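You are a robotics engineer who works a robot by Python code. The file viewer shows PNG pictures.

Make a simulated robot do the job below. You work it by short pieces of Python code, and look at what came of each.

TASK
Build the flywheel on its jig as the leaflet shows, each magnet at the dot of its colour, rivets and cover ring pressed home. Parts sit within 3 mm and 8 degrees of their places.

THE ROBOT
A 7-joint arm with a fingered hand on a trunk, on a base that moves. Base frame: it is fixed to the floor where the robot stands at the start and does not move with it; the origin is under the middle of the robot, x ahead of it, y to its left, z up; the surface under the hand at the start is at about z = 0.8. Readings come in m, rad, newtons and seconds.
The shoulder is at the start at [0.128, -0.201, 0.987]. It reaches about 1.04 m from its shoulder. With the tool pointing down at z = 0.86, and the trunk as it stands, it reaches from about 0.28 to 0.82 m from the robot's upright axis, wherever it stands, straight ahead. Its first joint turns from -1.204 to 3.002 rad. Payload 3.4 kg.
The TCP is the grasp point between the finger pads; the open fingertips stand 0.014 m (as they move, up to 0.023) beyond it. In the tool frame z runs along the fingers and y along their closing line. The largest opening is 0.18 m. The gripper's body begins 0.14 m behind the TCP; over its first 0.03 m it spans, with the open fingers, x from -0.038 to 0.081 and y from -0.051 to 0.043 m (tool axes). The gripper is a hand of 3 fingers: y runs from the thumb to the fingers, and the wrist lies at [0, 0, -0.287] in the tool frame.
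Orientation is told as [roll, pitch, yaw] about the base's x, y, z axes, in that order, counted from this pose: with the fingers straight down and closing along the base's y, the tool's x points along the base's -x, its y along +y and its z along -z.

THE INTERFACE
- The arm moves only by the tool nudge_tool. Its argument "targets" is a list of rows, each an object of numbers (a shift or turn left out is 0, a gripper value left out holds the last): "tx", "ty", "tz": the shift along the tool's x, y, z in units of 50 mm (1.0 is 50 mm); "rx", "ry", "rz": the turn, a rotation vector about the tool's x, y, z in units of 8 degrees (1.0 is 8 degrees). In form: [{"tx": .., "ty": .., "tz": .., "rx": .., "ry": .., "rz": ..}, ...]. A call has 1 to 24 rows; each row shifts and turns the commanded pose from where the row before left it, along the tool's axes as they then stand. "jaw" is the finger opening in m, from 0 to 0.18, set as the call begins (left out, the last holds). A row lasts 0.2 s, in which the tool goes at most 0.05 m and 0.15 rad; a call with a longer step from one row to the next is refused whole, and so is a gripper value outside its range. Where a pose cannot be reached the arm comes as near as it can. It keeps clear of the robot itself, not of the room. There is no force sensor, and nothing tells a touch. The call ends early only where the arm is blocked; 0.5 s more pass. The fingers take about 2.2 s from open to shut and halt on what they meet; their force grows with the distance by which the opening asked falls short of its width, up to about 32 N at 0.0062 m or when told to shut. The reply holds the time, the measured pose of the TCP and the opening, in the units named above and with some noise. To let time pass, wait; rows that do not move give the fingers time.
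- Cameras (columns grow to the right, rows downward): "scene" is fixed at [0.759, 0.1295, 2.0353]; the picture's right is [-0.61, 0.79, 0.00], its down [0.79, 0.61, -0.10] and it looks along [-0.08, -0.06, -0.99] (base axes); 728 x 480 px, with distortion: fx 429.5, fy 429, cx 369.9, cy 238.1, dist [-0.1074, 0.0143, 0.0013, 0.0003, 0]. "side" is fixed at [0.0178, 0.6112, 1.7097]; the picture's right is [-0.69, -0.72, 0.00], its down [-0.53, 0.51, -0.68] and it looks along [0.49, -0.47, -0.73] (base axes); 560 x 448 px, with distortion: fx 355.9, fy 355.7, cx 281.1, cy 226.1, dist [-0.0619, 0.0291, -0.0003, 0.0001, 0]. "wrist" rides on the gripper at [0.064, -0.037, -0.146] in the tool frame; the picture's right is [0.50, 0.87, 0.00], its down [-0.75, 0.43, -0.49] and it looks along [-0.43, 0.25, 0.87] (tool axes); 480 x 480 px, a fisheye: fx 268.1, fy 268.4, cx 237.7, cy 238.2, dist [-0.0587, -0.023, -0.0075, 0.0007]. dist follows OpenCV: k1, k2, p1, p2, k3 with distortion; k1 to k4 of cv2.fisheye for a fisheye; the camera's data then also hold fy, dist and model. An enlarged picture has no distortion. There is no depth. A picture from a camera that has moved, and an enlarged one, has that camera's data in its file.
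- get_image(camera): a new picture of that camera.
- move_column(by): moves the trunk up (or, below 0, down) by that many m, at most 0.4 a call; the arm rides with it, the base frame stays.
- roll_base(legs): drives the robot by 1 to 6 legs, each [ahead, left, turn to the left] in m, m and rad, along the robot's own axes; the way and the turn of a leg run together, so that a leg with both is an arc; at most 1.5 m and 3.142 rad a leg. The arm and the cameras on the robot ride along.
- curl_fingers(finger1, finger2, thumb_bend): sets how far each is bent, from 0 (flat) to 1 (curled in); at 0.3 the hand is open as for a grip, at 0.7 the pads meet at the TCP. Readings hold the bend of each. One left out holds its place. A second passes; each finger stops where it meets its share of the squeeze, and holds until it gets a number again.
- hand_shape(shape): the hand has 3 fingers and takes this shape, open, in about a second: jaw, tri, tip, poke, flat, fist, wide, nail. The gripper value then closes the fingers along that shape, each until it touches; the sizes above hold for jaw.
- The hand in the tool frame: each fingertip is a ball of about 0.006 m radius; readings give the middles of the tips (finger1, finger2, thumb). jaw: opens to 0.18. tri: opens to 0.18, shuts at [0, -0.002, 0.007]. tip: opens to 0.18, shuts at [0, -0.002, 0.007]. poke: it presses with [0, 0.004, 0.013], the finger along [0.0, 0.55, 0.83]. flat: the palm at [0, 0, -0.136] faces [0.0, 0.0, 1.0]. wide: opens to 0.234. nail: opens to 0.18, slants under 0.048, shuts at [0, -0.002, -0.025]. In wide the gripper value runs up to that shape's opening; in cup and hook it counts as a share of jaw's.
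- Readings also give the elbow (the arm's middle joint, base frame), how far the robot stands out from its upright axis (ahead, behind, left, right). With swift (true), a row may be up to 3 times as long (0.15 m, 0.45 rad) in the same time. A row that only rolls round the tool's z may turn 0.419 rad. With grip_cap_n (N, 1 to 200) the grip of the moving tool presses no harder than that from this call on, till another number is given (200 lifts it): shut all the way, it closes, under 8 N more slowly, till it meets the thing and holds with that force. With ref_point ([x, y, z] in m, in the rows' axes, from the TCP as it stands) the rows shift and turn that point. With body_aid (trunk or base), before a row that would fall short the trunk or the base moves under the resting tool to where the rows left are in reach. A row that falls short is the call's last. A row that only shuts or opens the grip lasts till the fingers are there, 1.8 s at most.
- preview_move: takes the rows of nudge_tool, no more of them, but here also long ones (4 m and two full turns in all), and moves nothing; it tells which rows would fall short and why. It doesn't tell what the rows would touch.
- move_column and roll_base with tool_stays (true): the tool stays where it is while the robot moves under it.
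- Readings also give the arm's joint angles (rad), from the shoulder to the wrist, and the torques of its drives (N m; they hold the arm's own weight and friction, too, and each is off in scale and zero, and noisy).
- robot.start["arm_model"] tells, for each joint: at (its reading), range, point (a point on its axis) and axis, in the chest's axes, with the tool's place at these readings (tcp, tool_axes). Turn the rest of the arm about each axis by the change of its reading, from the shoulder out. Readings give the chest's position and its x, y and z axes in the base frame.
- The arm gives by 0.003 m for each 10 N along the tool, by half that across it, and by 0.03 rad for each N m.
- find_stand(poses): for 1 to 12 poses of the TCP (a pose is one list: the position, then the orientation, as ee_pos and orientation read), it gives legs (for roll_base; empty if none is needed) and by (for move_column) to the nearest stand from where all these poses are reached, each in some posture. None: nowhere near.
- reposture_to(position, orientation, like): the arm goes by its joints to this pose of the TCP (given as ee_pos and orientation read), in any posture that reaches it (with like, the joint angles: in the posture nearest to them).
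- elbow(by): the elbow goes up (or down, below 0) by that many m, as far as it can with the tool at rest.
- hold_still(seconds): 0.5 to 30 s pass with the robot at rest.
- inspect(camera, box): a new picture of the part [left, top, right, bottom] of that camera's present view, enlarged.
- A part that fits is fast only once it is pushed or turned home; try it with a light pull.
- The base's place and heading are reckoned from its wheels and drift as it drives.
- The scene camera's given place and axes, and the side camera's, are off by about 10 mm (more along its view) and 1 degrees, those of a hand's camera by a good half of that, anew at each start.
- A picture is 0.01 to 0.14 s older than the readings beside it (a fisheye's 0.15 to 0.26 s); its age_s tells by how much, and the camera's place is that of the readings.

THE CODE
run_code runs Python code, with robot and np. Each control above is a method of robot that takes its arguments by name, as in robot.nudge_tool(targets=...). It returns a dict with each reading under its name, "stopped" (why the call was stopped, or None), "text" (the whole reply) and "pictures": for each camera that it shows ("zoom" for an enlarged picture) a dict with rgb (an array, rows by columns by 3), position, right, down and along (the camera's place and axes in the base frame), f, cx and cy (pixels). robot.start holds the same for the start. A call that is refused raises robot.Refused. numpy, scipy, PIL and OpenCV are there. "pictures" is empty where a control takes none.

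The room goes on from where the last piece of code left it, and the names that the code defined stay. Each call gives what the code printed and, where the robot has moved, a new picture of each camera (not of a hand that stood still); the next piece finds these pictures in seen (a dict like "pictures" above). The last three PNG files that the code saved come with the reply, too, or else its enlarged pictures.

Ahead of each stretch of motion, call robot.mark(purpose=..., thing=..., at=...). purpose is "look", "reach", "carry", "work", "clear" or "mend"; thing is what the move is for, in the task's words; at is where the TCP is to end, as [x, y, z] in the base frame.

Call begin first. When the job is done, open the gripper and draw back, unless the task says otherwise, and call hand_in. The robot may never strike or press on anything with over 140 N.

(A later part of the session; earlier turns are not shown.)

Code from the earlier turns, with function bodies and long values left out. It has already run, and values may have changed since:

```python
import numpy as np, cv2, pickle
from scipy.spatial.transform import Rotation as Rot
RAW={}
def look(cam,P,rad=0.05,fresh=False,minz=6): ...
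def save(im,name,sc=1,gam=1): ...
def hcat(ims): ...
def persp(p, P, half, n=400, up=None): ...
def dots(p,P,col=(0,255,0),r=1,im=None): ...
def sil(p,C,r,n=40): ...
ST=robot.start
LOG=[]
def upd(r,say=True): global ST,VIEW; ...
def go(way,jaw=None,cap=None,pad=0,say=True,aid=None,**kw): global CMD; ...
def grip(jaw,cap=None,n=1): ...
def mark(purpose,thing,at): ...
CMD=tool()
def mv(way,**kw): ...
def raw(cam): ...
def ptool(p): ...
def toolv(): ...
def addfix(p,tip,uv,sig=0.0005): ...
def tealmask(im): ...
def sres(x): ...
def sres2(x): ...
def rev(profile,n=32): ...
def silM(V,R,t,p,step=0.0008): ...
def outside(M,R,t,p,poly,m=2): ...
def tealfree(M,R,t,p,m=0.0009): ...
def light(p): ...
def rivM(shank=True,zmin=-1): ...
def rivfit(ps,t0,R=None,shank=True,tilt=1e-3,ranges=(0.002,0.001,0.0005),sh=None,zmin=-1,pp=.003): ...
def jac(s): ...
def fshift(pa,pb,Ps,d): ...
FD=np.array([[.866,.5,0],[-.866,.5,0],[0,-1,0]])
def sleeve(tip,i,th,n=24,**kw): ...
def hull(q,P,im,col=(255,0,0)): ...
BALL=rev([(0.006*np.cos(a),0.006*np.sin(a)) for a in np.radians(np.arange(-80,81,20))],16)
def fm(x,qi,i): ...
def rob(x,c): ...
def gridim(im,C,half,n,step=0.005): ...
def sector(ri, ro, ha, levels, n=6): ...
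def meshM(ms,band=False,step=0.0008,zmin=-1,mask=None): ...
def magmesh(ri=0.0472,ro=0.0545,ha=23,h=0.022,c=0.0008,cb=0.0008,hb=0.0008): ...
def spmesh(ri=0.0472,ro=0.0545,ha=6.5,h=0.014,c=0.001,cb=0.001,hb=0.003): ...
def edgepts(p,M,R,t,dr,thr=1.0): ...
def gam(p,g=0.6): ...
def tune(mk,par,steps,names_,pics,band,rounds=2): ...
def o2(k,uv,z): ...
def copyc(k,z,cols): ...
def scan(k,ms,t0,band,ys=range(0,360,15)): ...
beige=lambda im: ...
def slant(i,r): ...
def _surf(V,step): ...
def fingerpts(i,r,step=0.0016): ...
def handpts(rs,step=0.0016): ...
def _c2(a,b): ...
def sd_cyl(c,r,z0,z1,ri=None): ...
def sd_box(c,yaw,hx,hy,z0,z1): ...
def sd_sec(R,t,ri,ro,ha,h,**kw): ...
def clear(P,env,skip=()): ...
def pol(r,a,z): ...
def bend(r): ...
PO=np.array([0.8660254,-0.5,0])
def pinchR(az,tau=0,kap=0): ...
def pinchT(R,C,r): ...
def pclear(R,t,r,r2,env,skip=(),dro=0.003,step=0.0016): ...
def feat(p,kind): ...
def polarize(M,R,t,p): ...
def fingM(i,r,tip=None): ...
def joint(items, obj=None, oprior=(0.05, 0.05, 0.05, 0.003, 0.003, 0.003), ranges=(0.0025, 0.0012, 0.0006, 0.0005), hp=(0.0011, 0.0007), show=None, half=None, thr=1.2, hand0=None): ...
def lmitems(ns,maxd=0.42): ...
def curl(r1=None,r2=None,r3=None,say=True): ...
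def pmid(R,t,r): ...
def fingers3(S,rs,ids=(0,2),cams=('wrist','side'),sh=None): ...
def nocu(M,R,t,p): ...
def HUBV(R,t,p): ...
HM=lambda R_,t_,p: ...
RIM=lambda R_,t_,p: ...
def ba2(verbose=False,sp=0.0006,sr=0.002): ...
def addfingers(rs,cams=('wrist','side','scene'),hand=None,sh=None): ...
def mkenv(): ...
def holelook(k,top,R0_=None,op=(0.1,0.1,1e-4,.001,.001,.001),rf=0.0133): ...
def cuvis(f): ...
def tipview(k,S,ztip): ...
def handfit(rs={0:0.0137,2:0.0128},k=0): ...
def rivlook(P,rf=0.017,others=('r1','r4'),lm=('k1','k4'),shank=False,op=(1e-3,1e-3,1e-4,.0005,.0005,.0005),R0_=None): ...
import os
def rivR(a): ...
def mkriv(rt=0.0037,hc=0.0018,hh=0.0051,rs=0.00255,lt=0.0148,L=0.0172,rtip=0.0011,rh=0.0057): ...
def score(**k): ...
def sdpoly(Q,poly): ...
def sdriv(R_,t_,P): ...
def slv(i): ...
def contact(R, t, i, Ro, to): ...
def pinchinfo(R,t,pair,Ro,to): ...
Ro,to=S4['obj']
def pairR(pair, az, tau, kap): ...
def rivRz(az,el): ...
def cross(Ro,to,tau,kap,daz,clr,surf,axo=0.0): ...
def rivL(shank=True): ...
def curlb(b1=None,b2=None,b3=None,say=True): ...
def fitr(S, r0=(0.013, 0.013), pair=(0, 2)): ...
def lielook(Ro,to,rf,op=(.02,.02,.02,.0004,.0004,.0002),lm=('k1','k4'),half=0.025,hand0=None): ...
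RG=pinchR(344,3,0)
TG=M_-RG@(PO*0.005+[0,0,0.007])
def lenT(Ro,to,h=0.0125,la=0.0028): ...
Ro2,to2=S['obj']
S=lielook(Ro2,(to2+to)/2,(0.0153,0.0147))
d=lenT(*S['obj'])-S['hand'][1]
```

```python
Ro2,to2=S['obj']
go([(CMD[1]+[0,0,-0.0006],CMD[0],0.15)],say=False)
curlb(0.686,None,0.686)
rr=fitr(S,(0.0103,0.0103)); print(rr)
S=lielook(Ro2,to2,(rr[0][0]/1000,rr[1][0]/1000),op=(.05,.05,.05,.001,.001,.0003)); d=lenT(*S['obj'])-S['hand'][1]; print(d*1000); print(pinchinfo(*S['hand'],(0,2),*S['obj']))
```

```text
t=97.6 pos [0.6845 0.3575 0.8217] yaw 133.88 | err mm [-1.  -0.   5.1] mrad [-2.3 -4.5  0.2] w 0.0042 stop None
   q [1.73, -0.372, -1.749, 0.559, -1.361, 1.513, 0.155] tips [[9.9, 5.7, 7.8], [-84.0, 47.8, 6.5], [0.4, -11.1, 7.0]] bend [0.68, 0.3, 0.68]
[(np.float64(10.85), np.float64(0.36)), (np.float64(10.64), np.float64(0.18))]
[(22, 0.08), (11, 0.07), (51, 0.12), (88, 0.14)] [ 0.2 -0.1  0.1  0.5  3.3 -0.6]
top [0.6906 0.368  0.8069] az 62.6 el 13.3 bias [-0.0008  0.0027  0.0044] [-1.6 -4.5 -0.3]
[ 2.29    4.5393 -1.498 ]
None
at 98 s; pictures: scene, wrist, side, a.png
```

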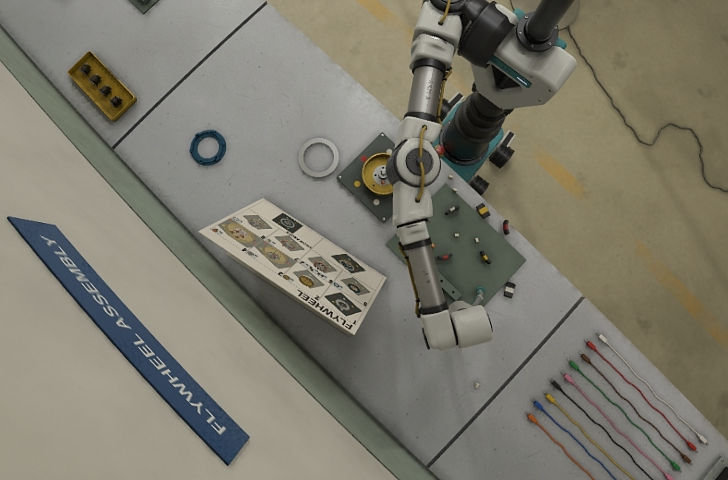

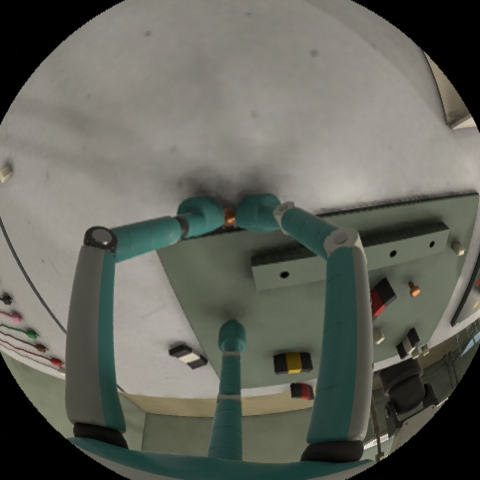

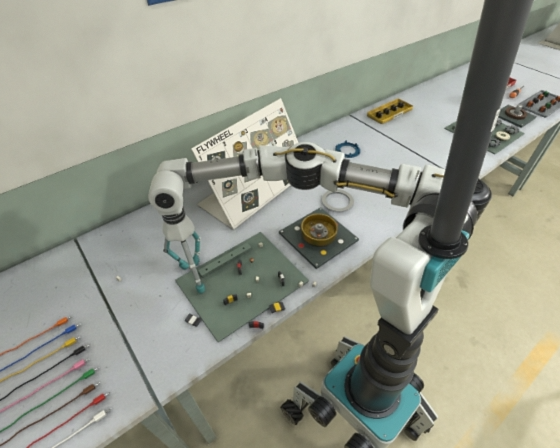

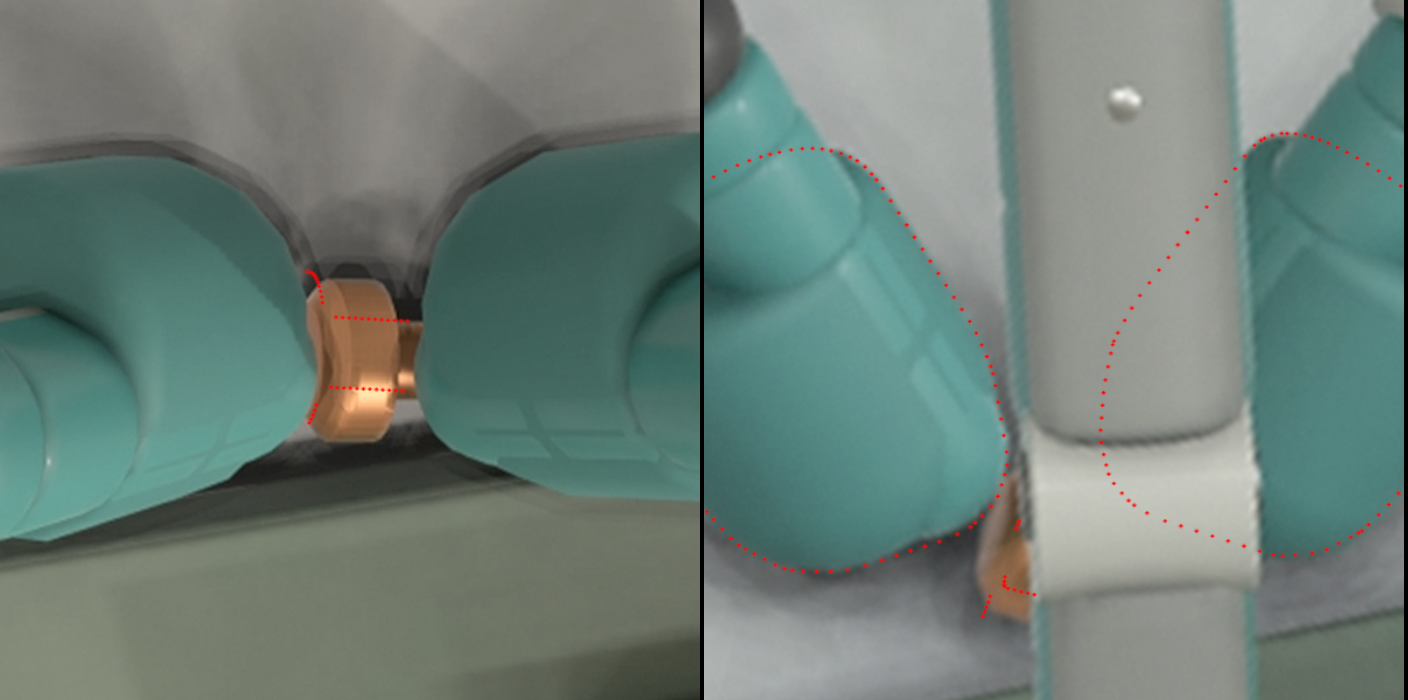

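```python
curlb(0.694,None,0.694)
rr=fitr(S,(0.009,0.009)); print(rr)
raw('wrist'); c=to2-Ro2[:,2]*0.004
ims=[persp(look(k,c,0.03),c,0.02,700,up=[0,0,1] if k=='side' else None) for k in ('wrist','side')]
save(hcat(ims),'a.png',gam=0.8)
```

```text
t=98.5 pos [0.6846 0.3575 0.8217] yaw 133.88 | err mm [-0.9 -0.   5.1] mrad [-2.3 -4.5  0.2] w 0.0008 stop None
   q [1.73, -0.372, -1.749, 0.559, -1.361, 1.513, 0.155] tips [[8.3, 4.4, 7.9], [-84.0, 47.8, 6.5], [-0.4, -9.1, 7.4]] bend [0.69, 0.3, 0.69]
[(np.float64(9.13), np.float64(0.62)), (np.float64(8.41), np.float64(0.12))]
at 99 s; pictures: scene, wrist, side, a.png
```

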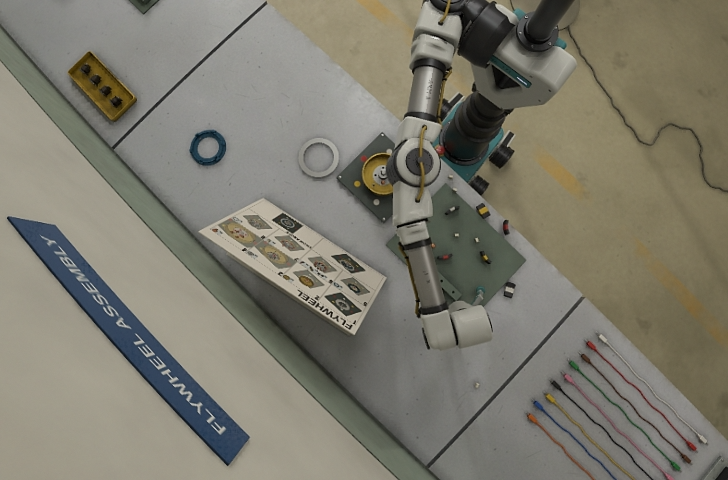

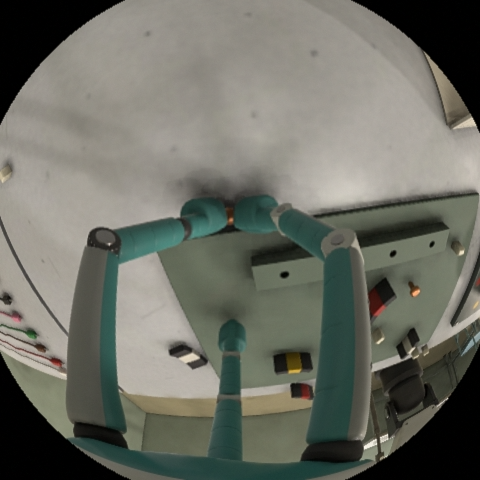

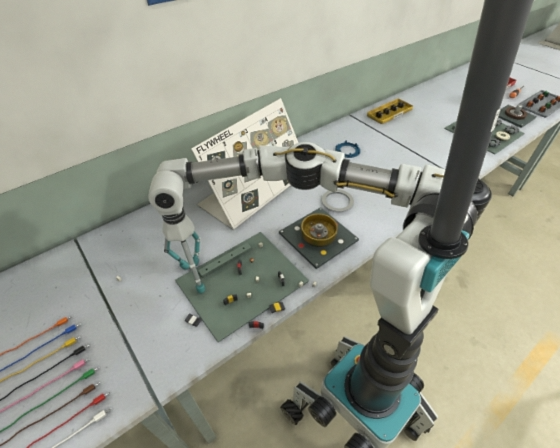

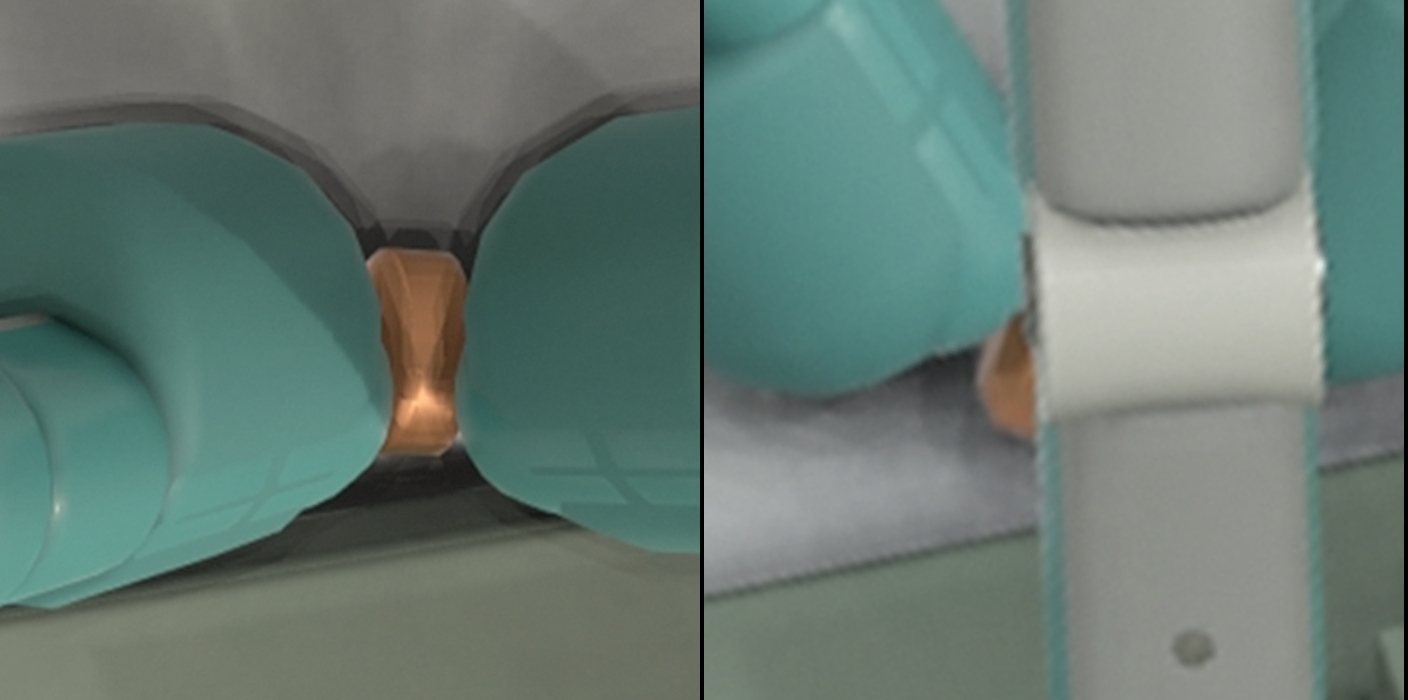

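```python
go([(CMD[1]+[0,0,0.012],CMD[0],0.15)],pad=3)
rr=fitr(S,(0.009,0.009)); print(rr)
raw('wrist'); c=to2-Ro2[:,2]*0.004+[0,0,0.010]
ims=[persp(look(k,c,0.03),c,0.02,700,up=[0,0,1] if k=='side' else None) for k in ('wrist','side')]
save(hcat(ims),'a.png',gam=0.8)
```

```text
t=99.6 pos [0.6832 0.3595 0.8343] yaw 133.88 | err mm [-2.3  2.   5.7] mrad [-2.3 -4.5  0.2] w 0.0003 stop None
   q [1.745, -0.374, -1.74, 0.557, -1.354, 1.527, 0.155] tips [[7.4, 5.6, 8.3], [-84.0, 47.8, 6.5], [-0.4, -9.1, 7.4]] bend [0.69, 0.3, 0.69]
[(np.float64(8.89), np.float64(0.58)), (np.float64(8.31), np.float64(0.31))]
at 100 s; pictures: scene, wrist, side, a.png
```

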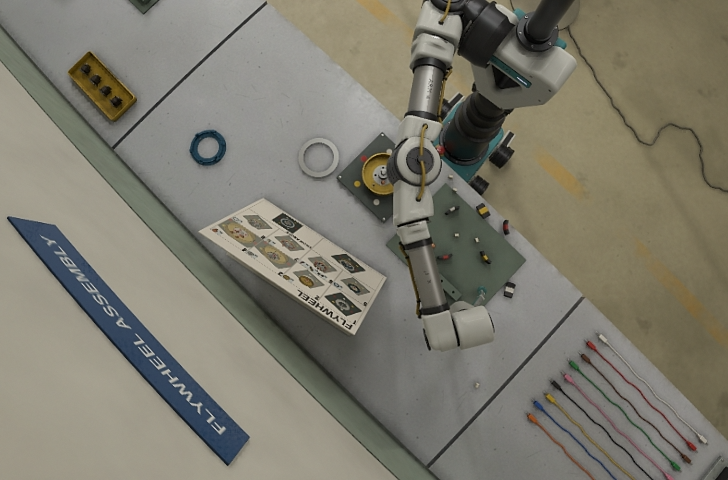

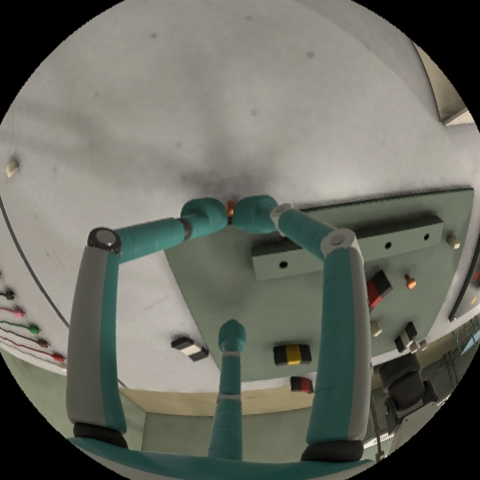

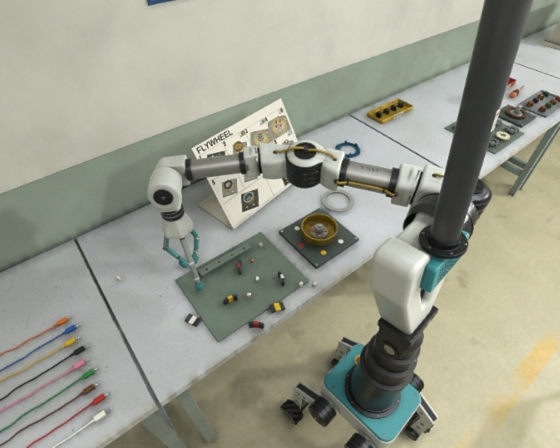

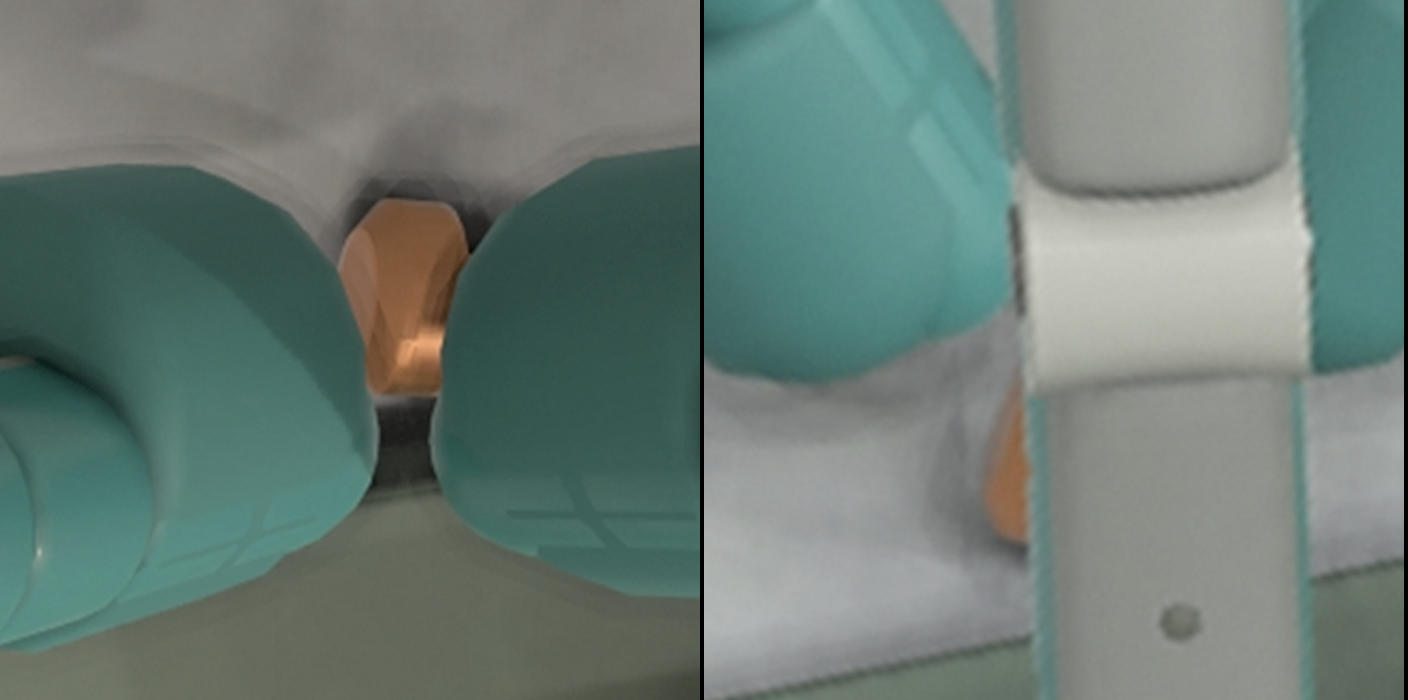

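```python
S=lielook(Ro2,to2,(0.0089,0.0083),op=(.05,.05,.05,.001,.001,.0002),hand0=CMD[1]+[0,0.003,0.003])
print(to2,S['hand'][1],fitr(S,(0.0089,0.0083)))
raw('wrist'); c=to2-Ro2[:,2]*0.006
ims=[persp(look(k,c,0.04),c,0.03,700,up=[0,0,1] if k=='side' else None) for k in ('wrist','side')]
save(hcat(ims),'b.png',gam=0.8)
import glob; fs=sorted(glob.glob('/workdir/runs/start0/pics/*'),key=os.path.getmtime); print(len(fs),fs[-12:])
```

```text
[(35, 0.07), (15, 0.06), (47, 0.13), (81, 0.15)] [ 0.1  0.1 -0.3  1.9  2.4 -1.7]
top [0.6893 0.3623 0.8068] az 59.8 el 21.5 bias [-0.0005  0.0033  0.0033] [-1.9 -5.2 -0.9]
[0.6892 0.3635 0.8068] [0.685  0.3609 0.8318] [(np.float64(8.89), np.float64(0.56)), (np.float64(8.33), np.float64(0.31))]
1684 ['/workdir/runs/start0/pics/294_zoom.png', '/workdir/runs/start0/pics/312_wrist.json', '/workdir/runs/start0/pics/723_zoom.png', '/workdir/runs/start0/pics/149_zoom.png', '/workdir/runs/start0/pics/331_zoom.png', '/workdir/runs/start0/pics/627_wrist.png', '/workdir/runs/start0/pics/453_scene.json', '/workdir/runs/start0/pics/466_wrist.png', '/workdir/runs/start0/pics/542_zoom.png', '/workdir/runs/start0/pics/297_side.png', '/workdir/runs/start0/pics/238_wrist.json', '/workdir/runs/start0/pics/564_zoom.json']
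at 100 s; pictures: a.png, b.png
```

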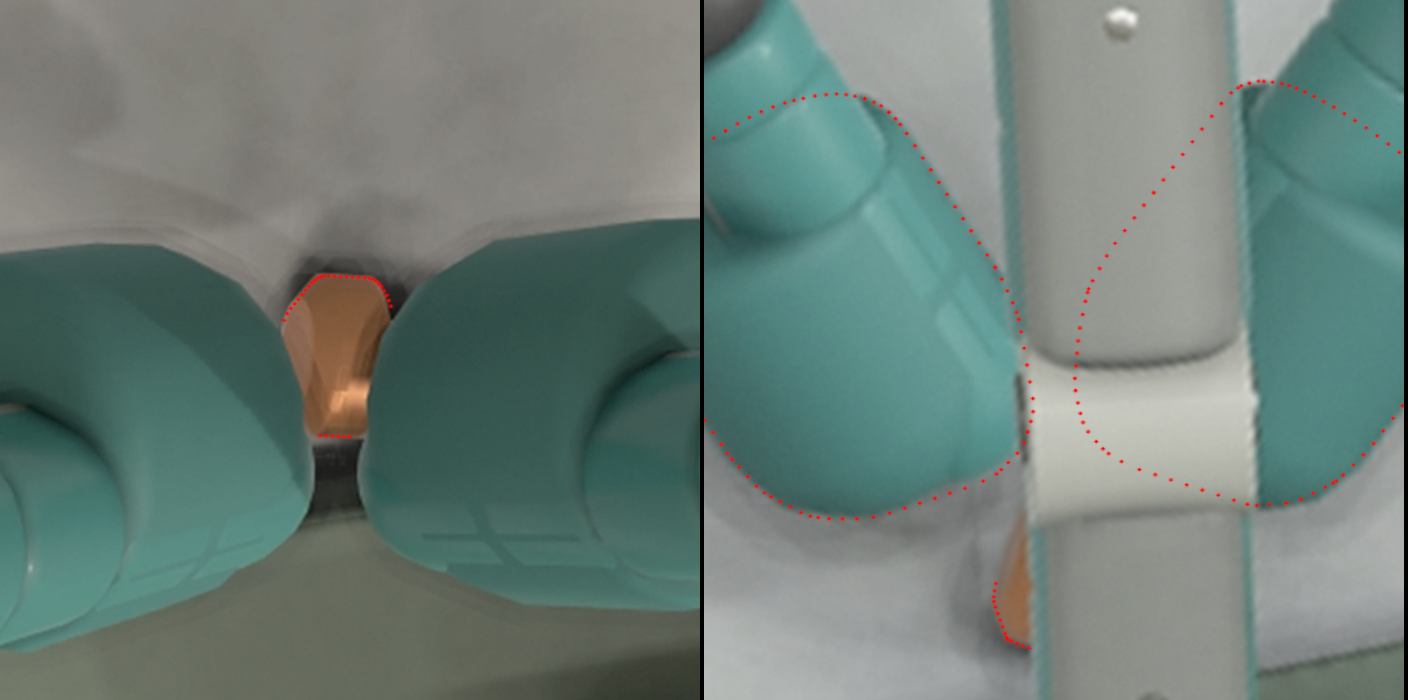

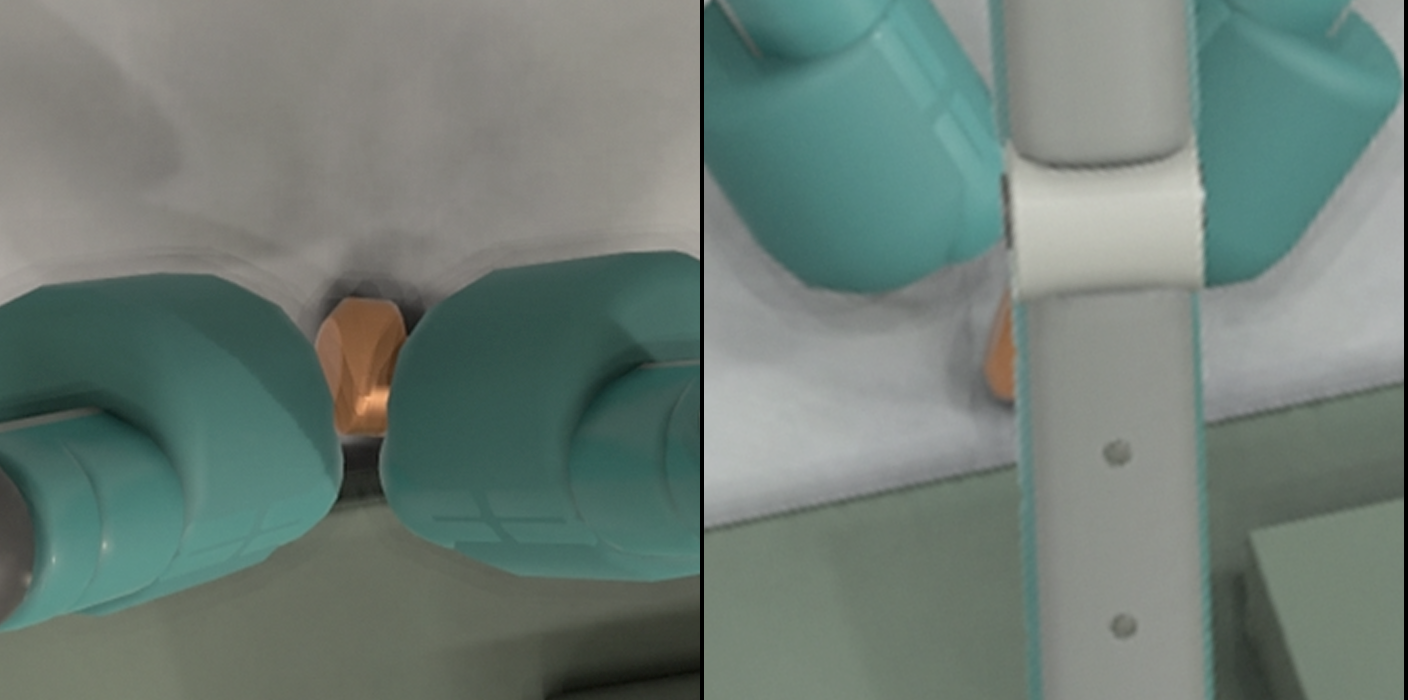

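```python
curlb(0.672,None,0.672)
go([(CMD[1]+[-0.0002,-0.0011,-0.0127],CMD[0],0.15)],pad=3)
rr=fitr(S,(0.0132,0.0132)); print(rr)
S=lielook(rivRz(64,18.5),np.array([0.6890,0.3624,0.8070]),(rr[0][0]/1000,rr[1][0]/1000),op=(.03,.03,.03,.0006,.0006,.0002),hand0=CMD[1]+[0,0.003,0.0028]); d=lenT(*S['obj'])-S['hand'][1]; print(d*1000); print(pinchinfo(*S['hand'],(0,2),*S['obj'])); print(ST['joint torques'])
```

```text
t=100.5 pos [0.6832 0.3595 0.8344] yaw 133.88 | err mm [-2.3  2.   5.8] mrad [-2.3 -4.5  0.2] w 0.0076 stop None
   q [1.745, -0.374, -1.74, 0.557, -1.354, 1.527, 0.155] tips [[10.7, 7.0, 7.6], [-84.0, 47.8, 6.5], [0.5, -12.6, 7.3]] bend [0.67, 0.3, 0.67]
t=101.6 pos [0.6853 0.3579 0.8194] yaw 133.88 | err mm [0.  1.5 3.5] mrad [-2.3 -4.5  0.2] w 0.0076 stop None
   q [1.728, -0.37, -1.749, 0.56, -1.363, 1.511, 0.155] tips [[10.7, 7.0, 7.6], [-84.0, 47.8, 6.5], [0.5, -12.6, 7.3]] bend [0.67, 0.3, 0.67]
[(np.float64(13.17), np.float64(0.43)), (np.float64(12.41), np.float64(0.23))]
[(65, 0.09), (13, 0.04), (55, 0.16), (88, 0.14), (30, 0.05), (30, 0.05)] [ 1.2 -1.7 -1.9  0.3  2.6 -0.4]
top [0.6899 0.3625 0.8066] az 61.2 el 18.7 bias [0.0002 0.0032 0.0029] [-0.7 -6.3 -2.7]
[ 0.6378 -0.3982  0.1485]
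{'r': array([10. , 10.1]), 'ang': array([13., 31.]), 'gs': array([1.6, 1.6]), 'tab': array([-0.5,  1.6]), 'mat': array([3.6, 9.4]), 'el': array([16., 19.])}
[24.5, 0.21, 5.8, -0.67, 0.79, 0.13, 0.11]
at 102 s; pictures: scene, wrist, side, a.png
```

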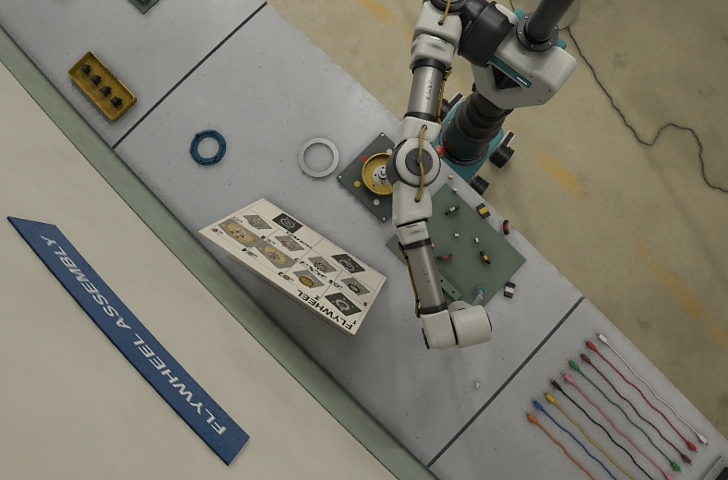

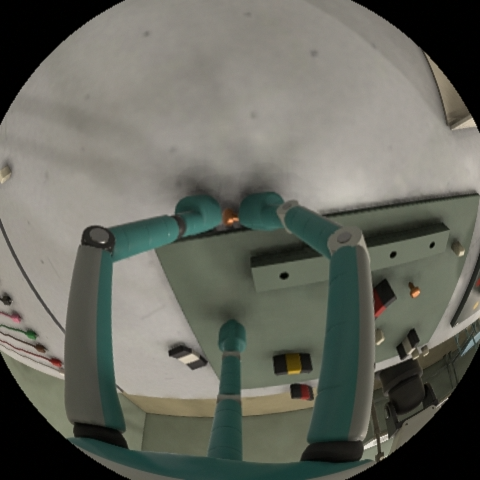

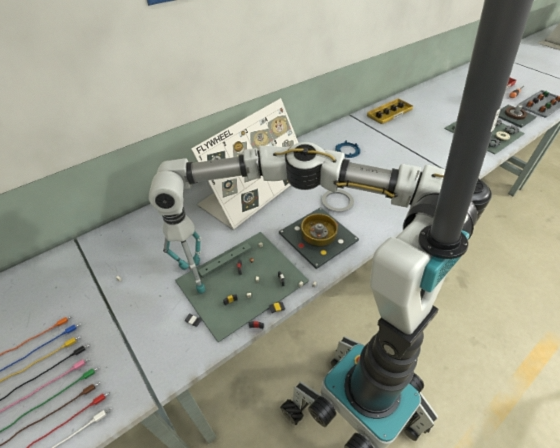

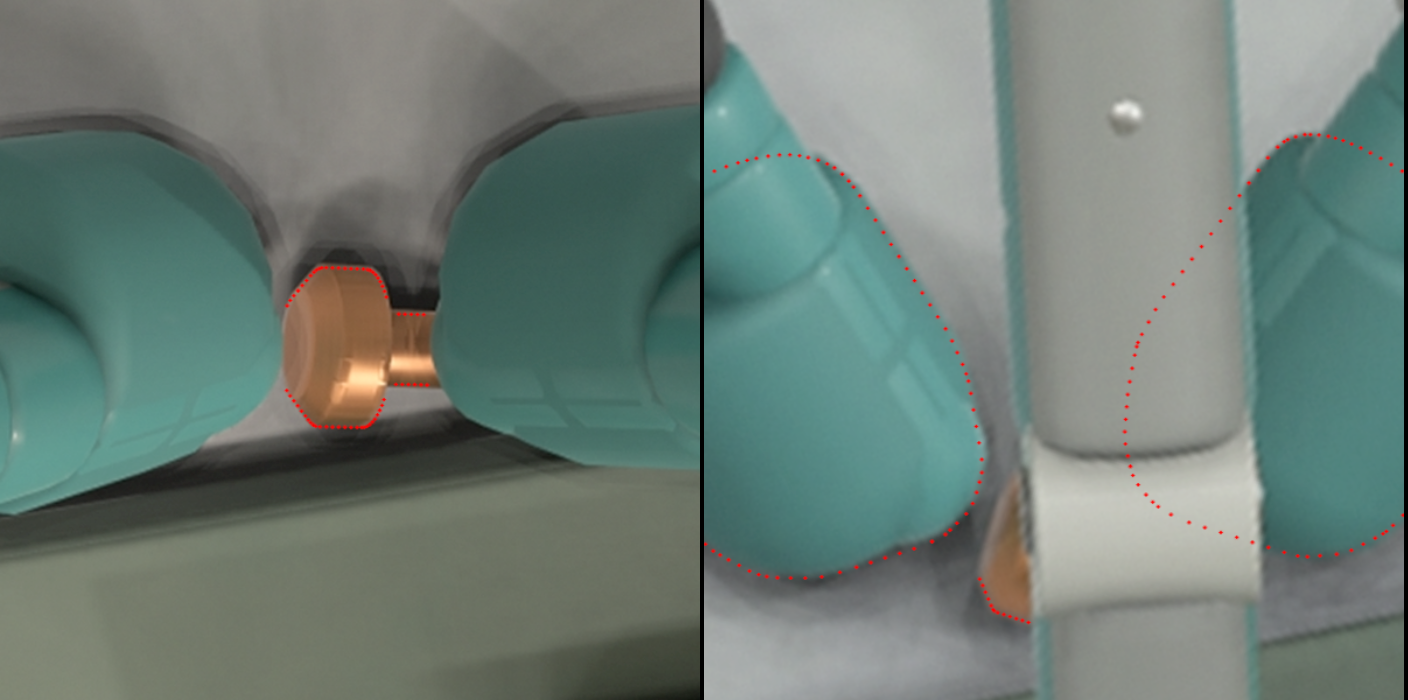

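```python
curlb(0.700,None,0.700)
rr=fitr(S,(0.0085,0.0085)); print(rr)
raw('wrist'); c=to2-Ro2[:,2]*0.004
ims=[persp(look(k,c,0.03),c,0.02,700,up=[0,0,1] if k=='side' else None) for k in ('wrist','side')]
save(hcat(ims),'a.png',gam=0.8)
```

```text
t=102.7 pos [0.6849 0.3571 0.8204] yaw 133.88 | err mm [-0.4  0.7  4.5] mrad [-0.9 -5.9  0.1] w 0.0 stop None
   q [1.728, -0.37, -1.749, 0.559, -1.361, 1.511, 0.154] tips [[6.0, 5.2, 7.0], [-84.0, 47.8, 6.5], [-0.2, -6.4, 7.1]] bend [0.7, 0.3, 0.7]
[(np.float64(8.23), np.float64(1.11)), (np.float64(5.97), np.float64(0.25))]
at 103 s; pictures: scene, wrist, side, a.png
```

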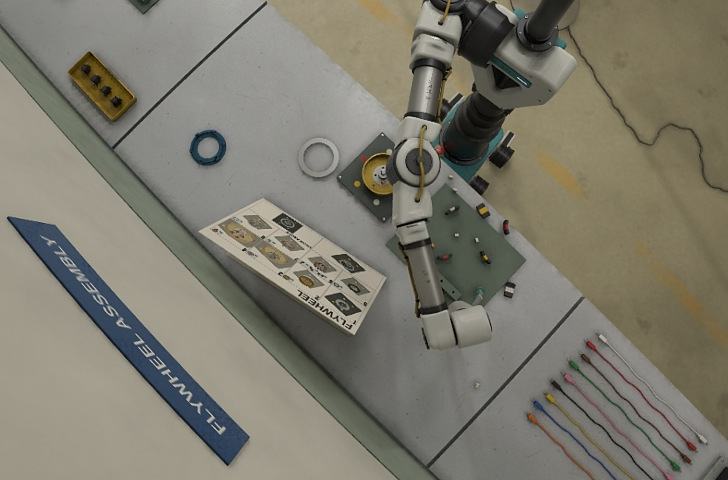

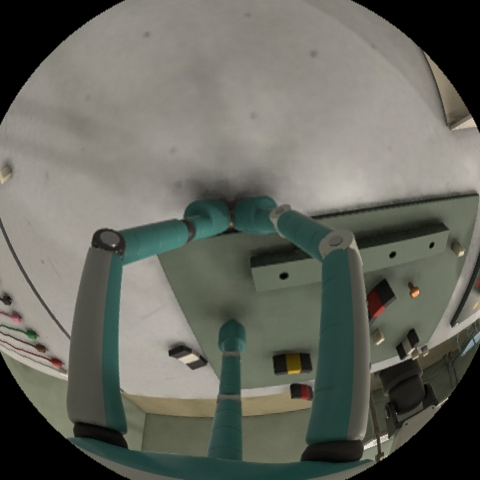

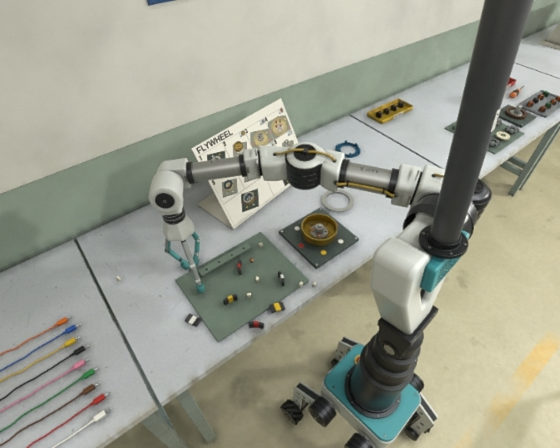

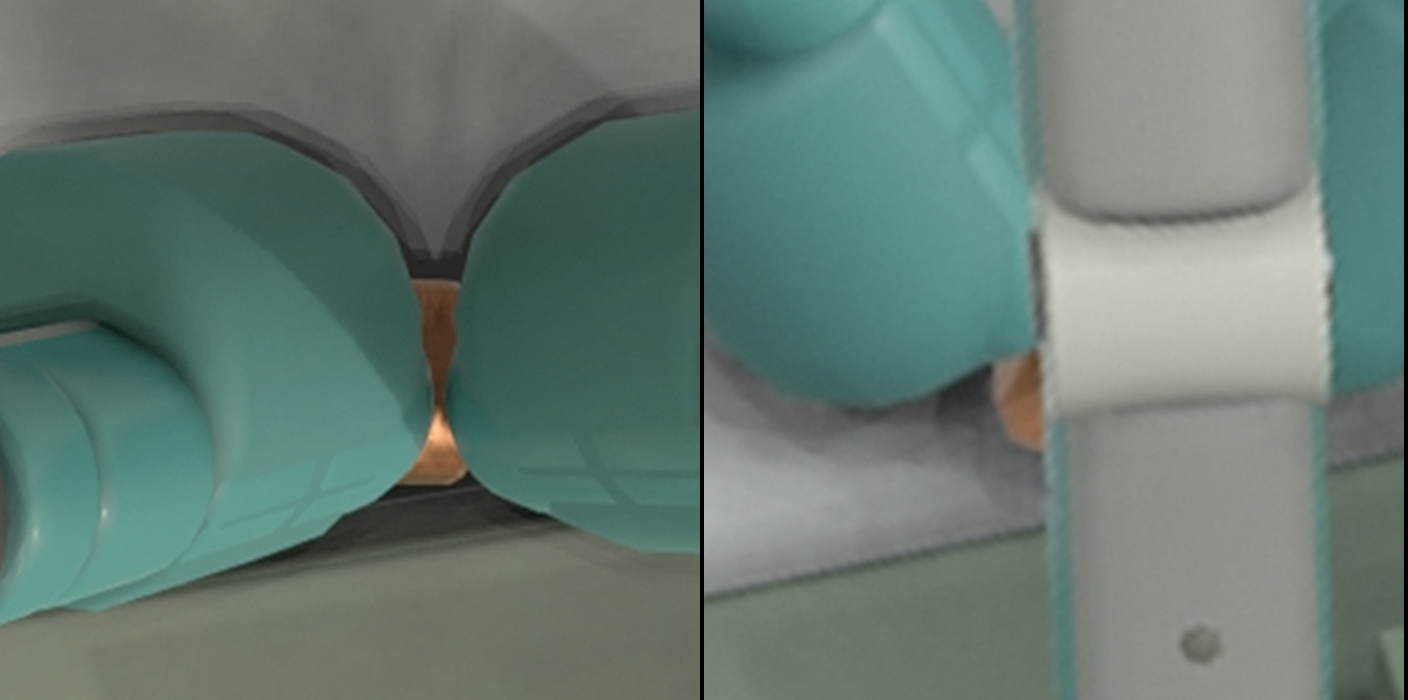

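```python
curlb(0.672,None,0.672,say=False)
go([(CMD[1]+[0,0,0.030],CMD[0],0.5)],say=False)
upd(robot.hand_shape(shape='nail'))
grip(0.02)
raw('wrist'); R,t=toolv()
ims=[persp(look(k,t,0.09),t+[0,0,0.015],0.075,660,up=[0,0,1] if k=='side' else None) for k in ('wrist','side','scene')]
save(hcat(ims),'a.png',gam=0.8)
```

```text
t=105.6 pos [0.6843 0.3567 0.8506] yaw 133.88 | err mm [-1.   0.3  4.7] mrad [-2.3 -4.5  0.2] w 0.1774 stop None
   q [1.773, -0.367, -1.726, 0.567, -1.346, 1.55, 0.161] tips [[80.3, 46.6, 8.5], [-84.0, 47.8, 6.5], [1.0, -94.2, 7.9]] bend [0.31, 0.3, 0.31]
t=108.4 pos [0.6843 0.3567 0.8505] yaw 133.88 | err mm [-1.   0.3  4.6] mrad [-2.3 -4.5  0.2] w 0.0189 stop None
   q [1.773, -0.367, -1.726, 0.567, -1.346, 1.55, 0.161] tips [[11.3, 7.6, -25.5], [-12.0, 7.5, -25.6], [-0.1, -14.3, -26.8]] bend [0.72, 0.72, 0.48]
at 108 s; pictures: scene, wrist, side, a.png
```

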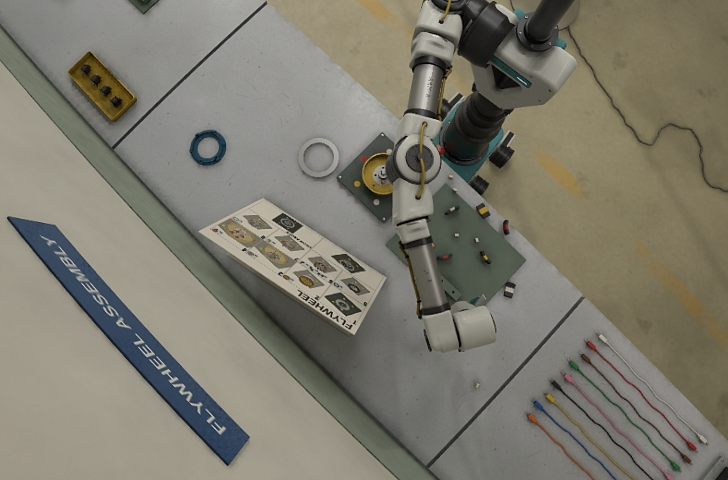

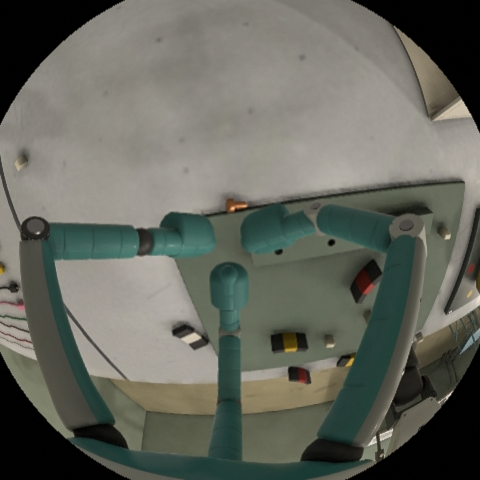

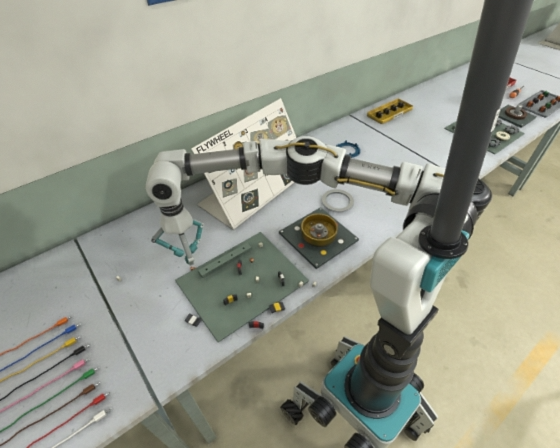

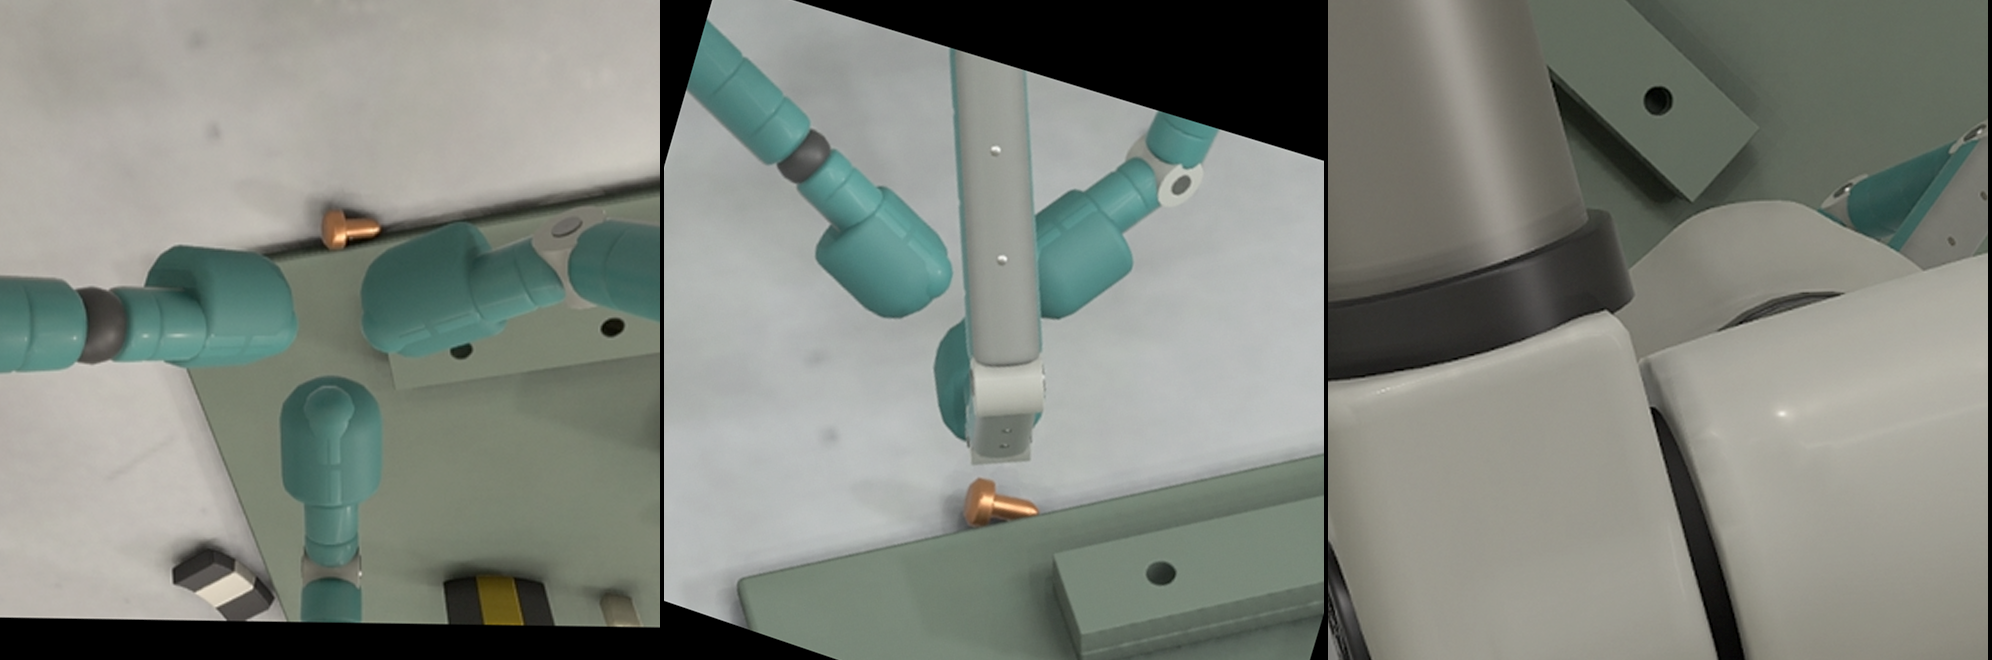

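```python
def fingM2(i,tip,th):
    V=np.vstack([sleeve(np.asarray(tip,float),i,th,n=32),BALL+tip]); return lambda R,t,p:polarize(silM(V,R,t,p,0.0012)[0],R,t,p)
raw('wrist'); R,t=toolv(); C_=t+R@[0,0,-0.026]
pwz=look('wrist',C_,0.05); psz=look('side',C_,0.05); pwt=feat(pwz,'teal'); pst=feat(psz,'teal')
tips=[FD[i]*0.0142+[0,0,-0.0258] for i in range(3)]
S5=joint(lmitems(('k1','k4'))+[(pst,fingM2(2,tips[2],55),'hand',0.0007)],hp=(0.002,0.0008),hand0=CMD[1]+[-0.0005,0.003,0.003]); print(S5['fit'],S5['hand'][1]-CMD[1])
R,t=S5['hand']; p0=dict(RAW['wrist']); p0['adj']=S5['adj']
ims=[]
for p in (pwz,psz):
    p=dict(p); 
    if p['cam']=='wrist': p['adj']=S5['adj']
    q=persp(p,C_,0.042,900,up=[0,0,1] if p['cam']=='side' else None); im=q['rgb'].copy()
    for i in range(3):
        for th,col in ((50,(255,0,0)),(60,(255,255,0)),(70,(0,0,255))):
            im=hull(q,sleeve(tips[i],i,th)@R.T+t,im,col)
        im=dots(q,sil(q,t+R@tips[i],0.006),(255,255,255),im=im)
    ims.append(im)
save(hcat(ims),'a.png',gam=0.8)
```

```text
[(17, 0.04), (41, 0.36)] [0.0006 0.0028 0.0043]
at 108 s; pictures: a.png
```

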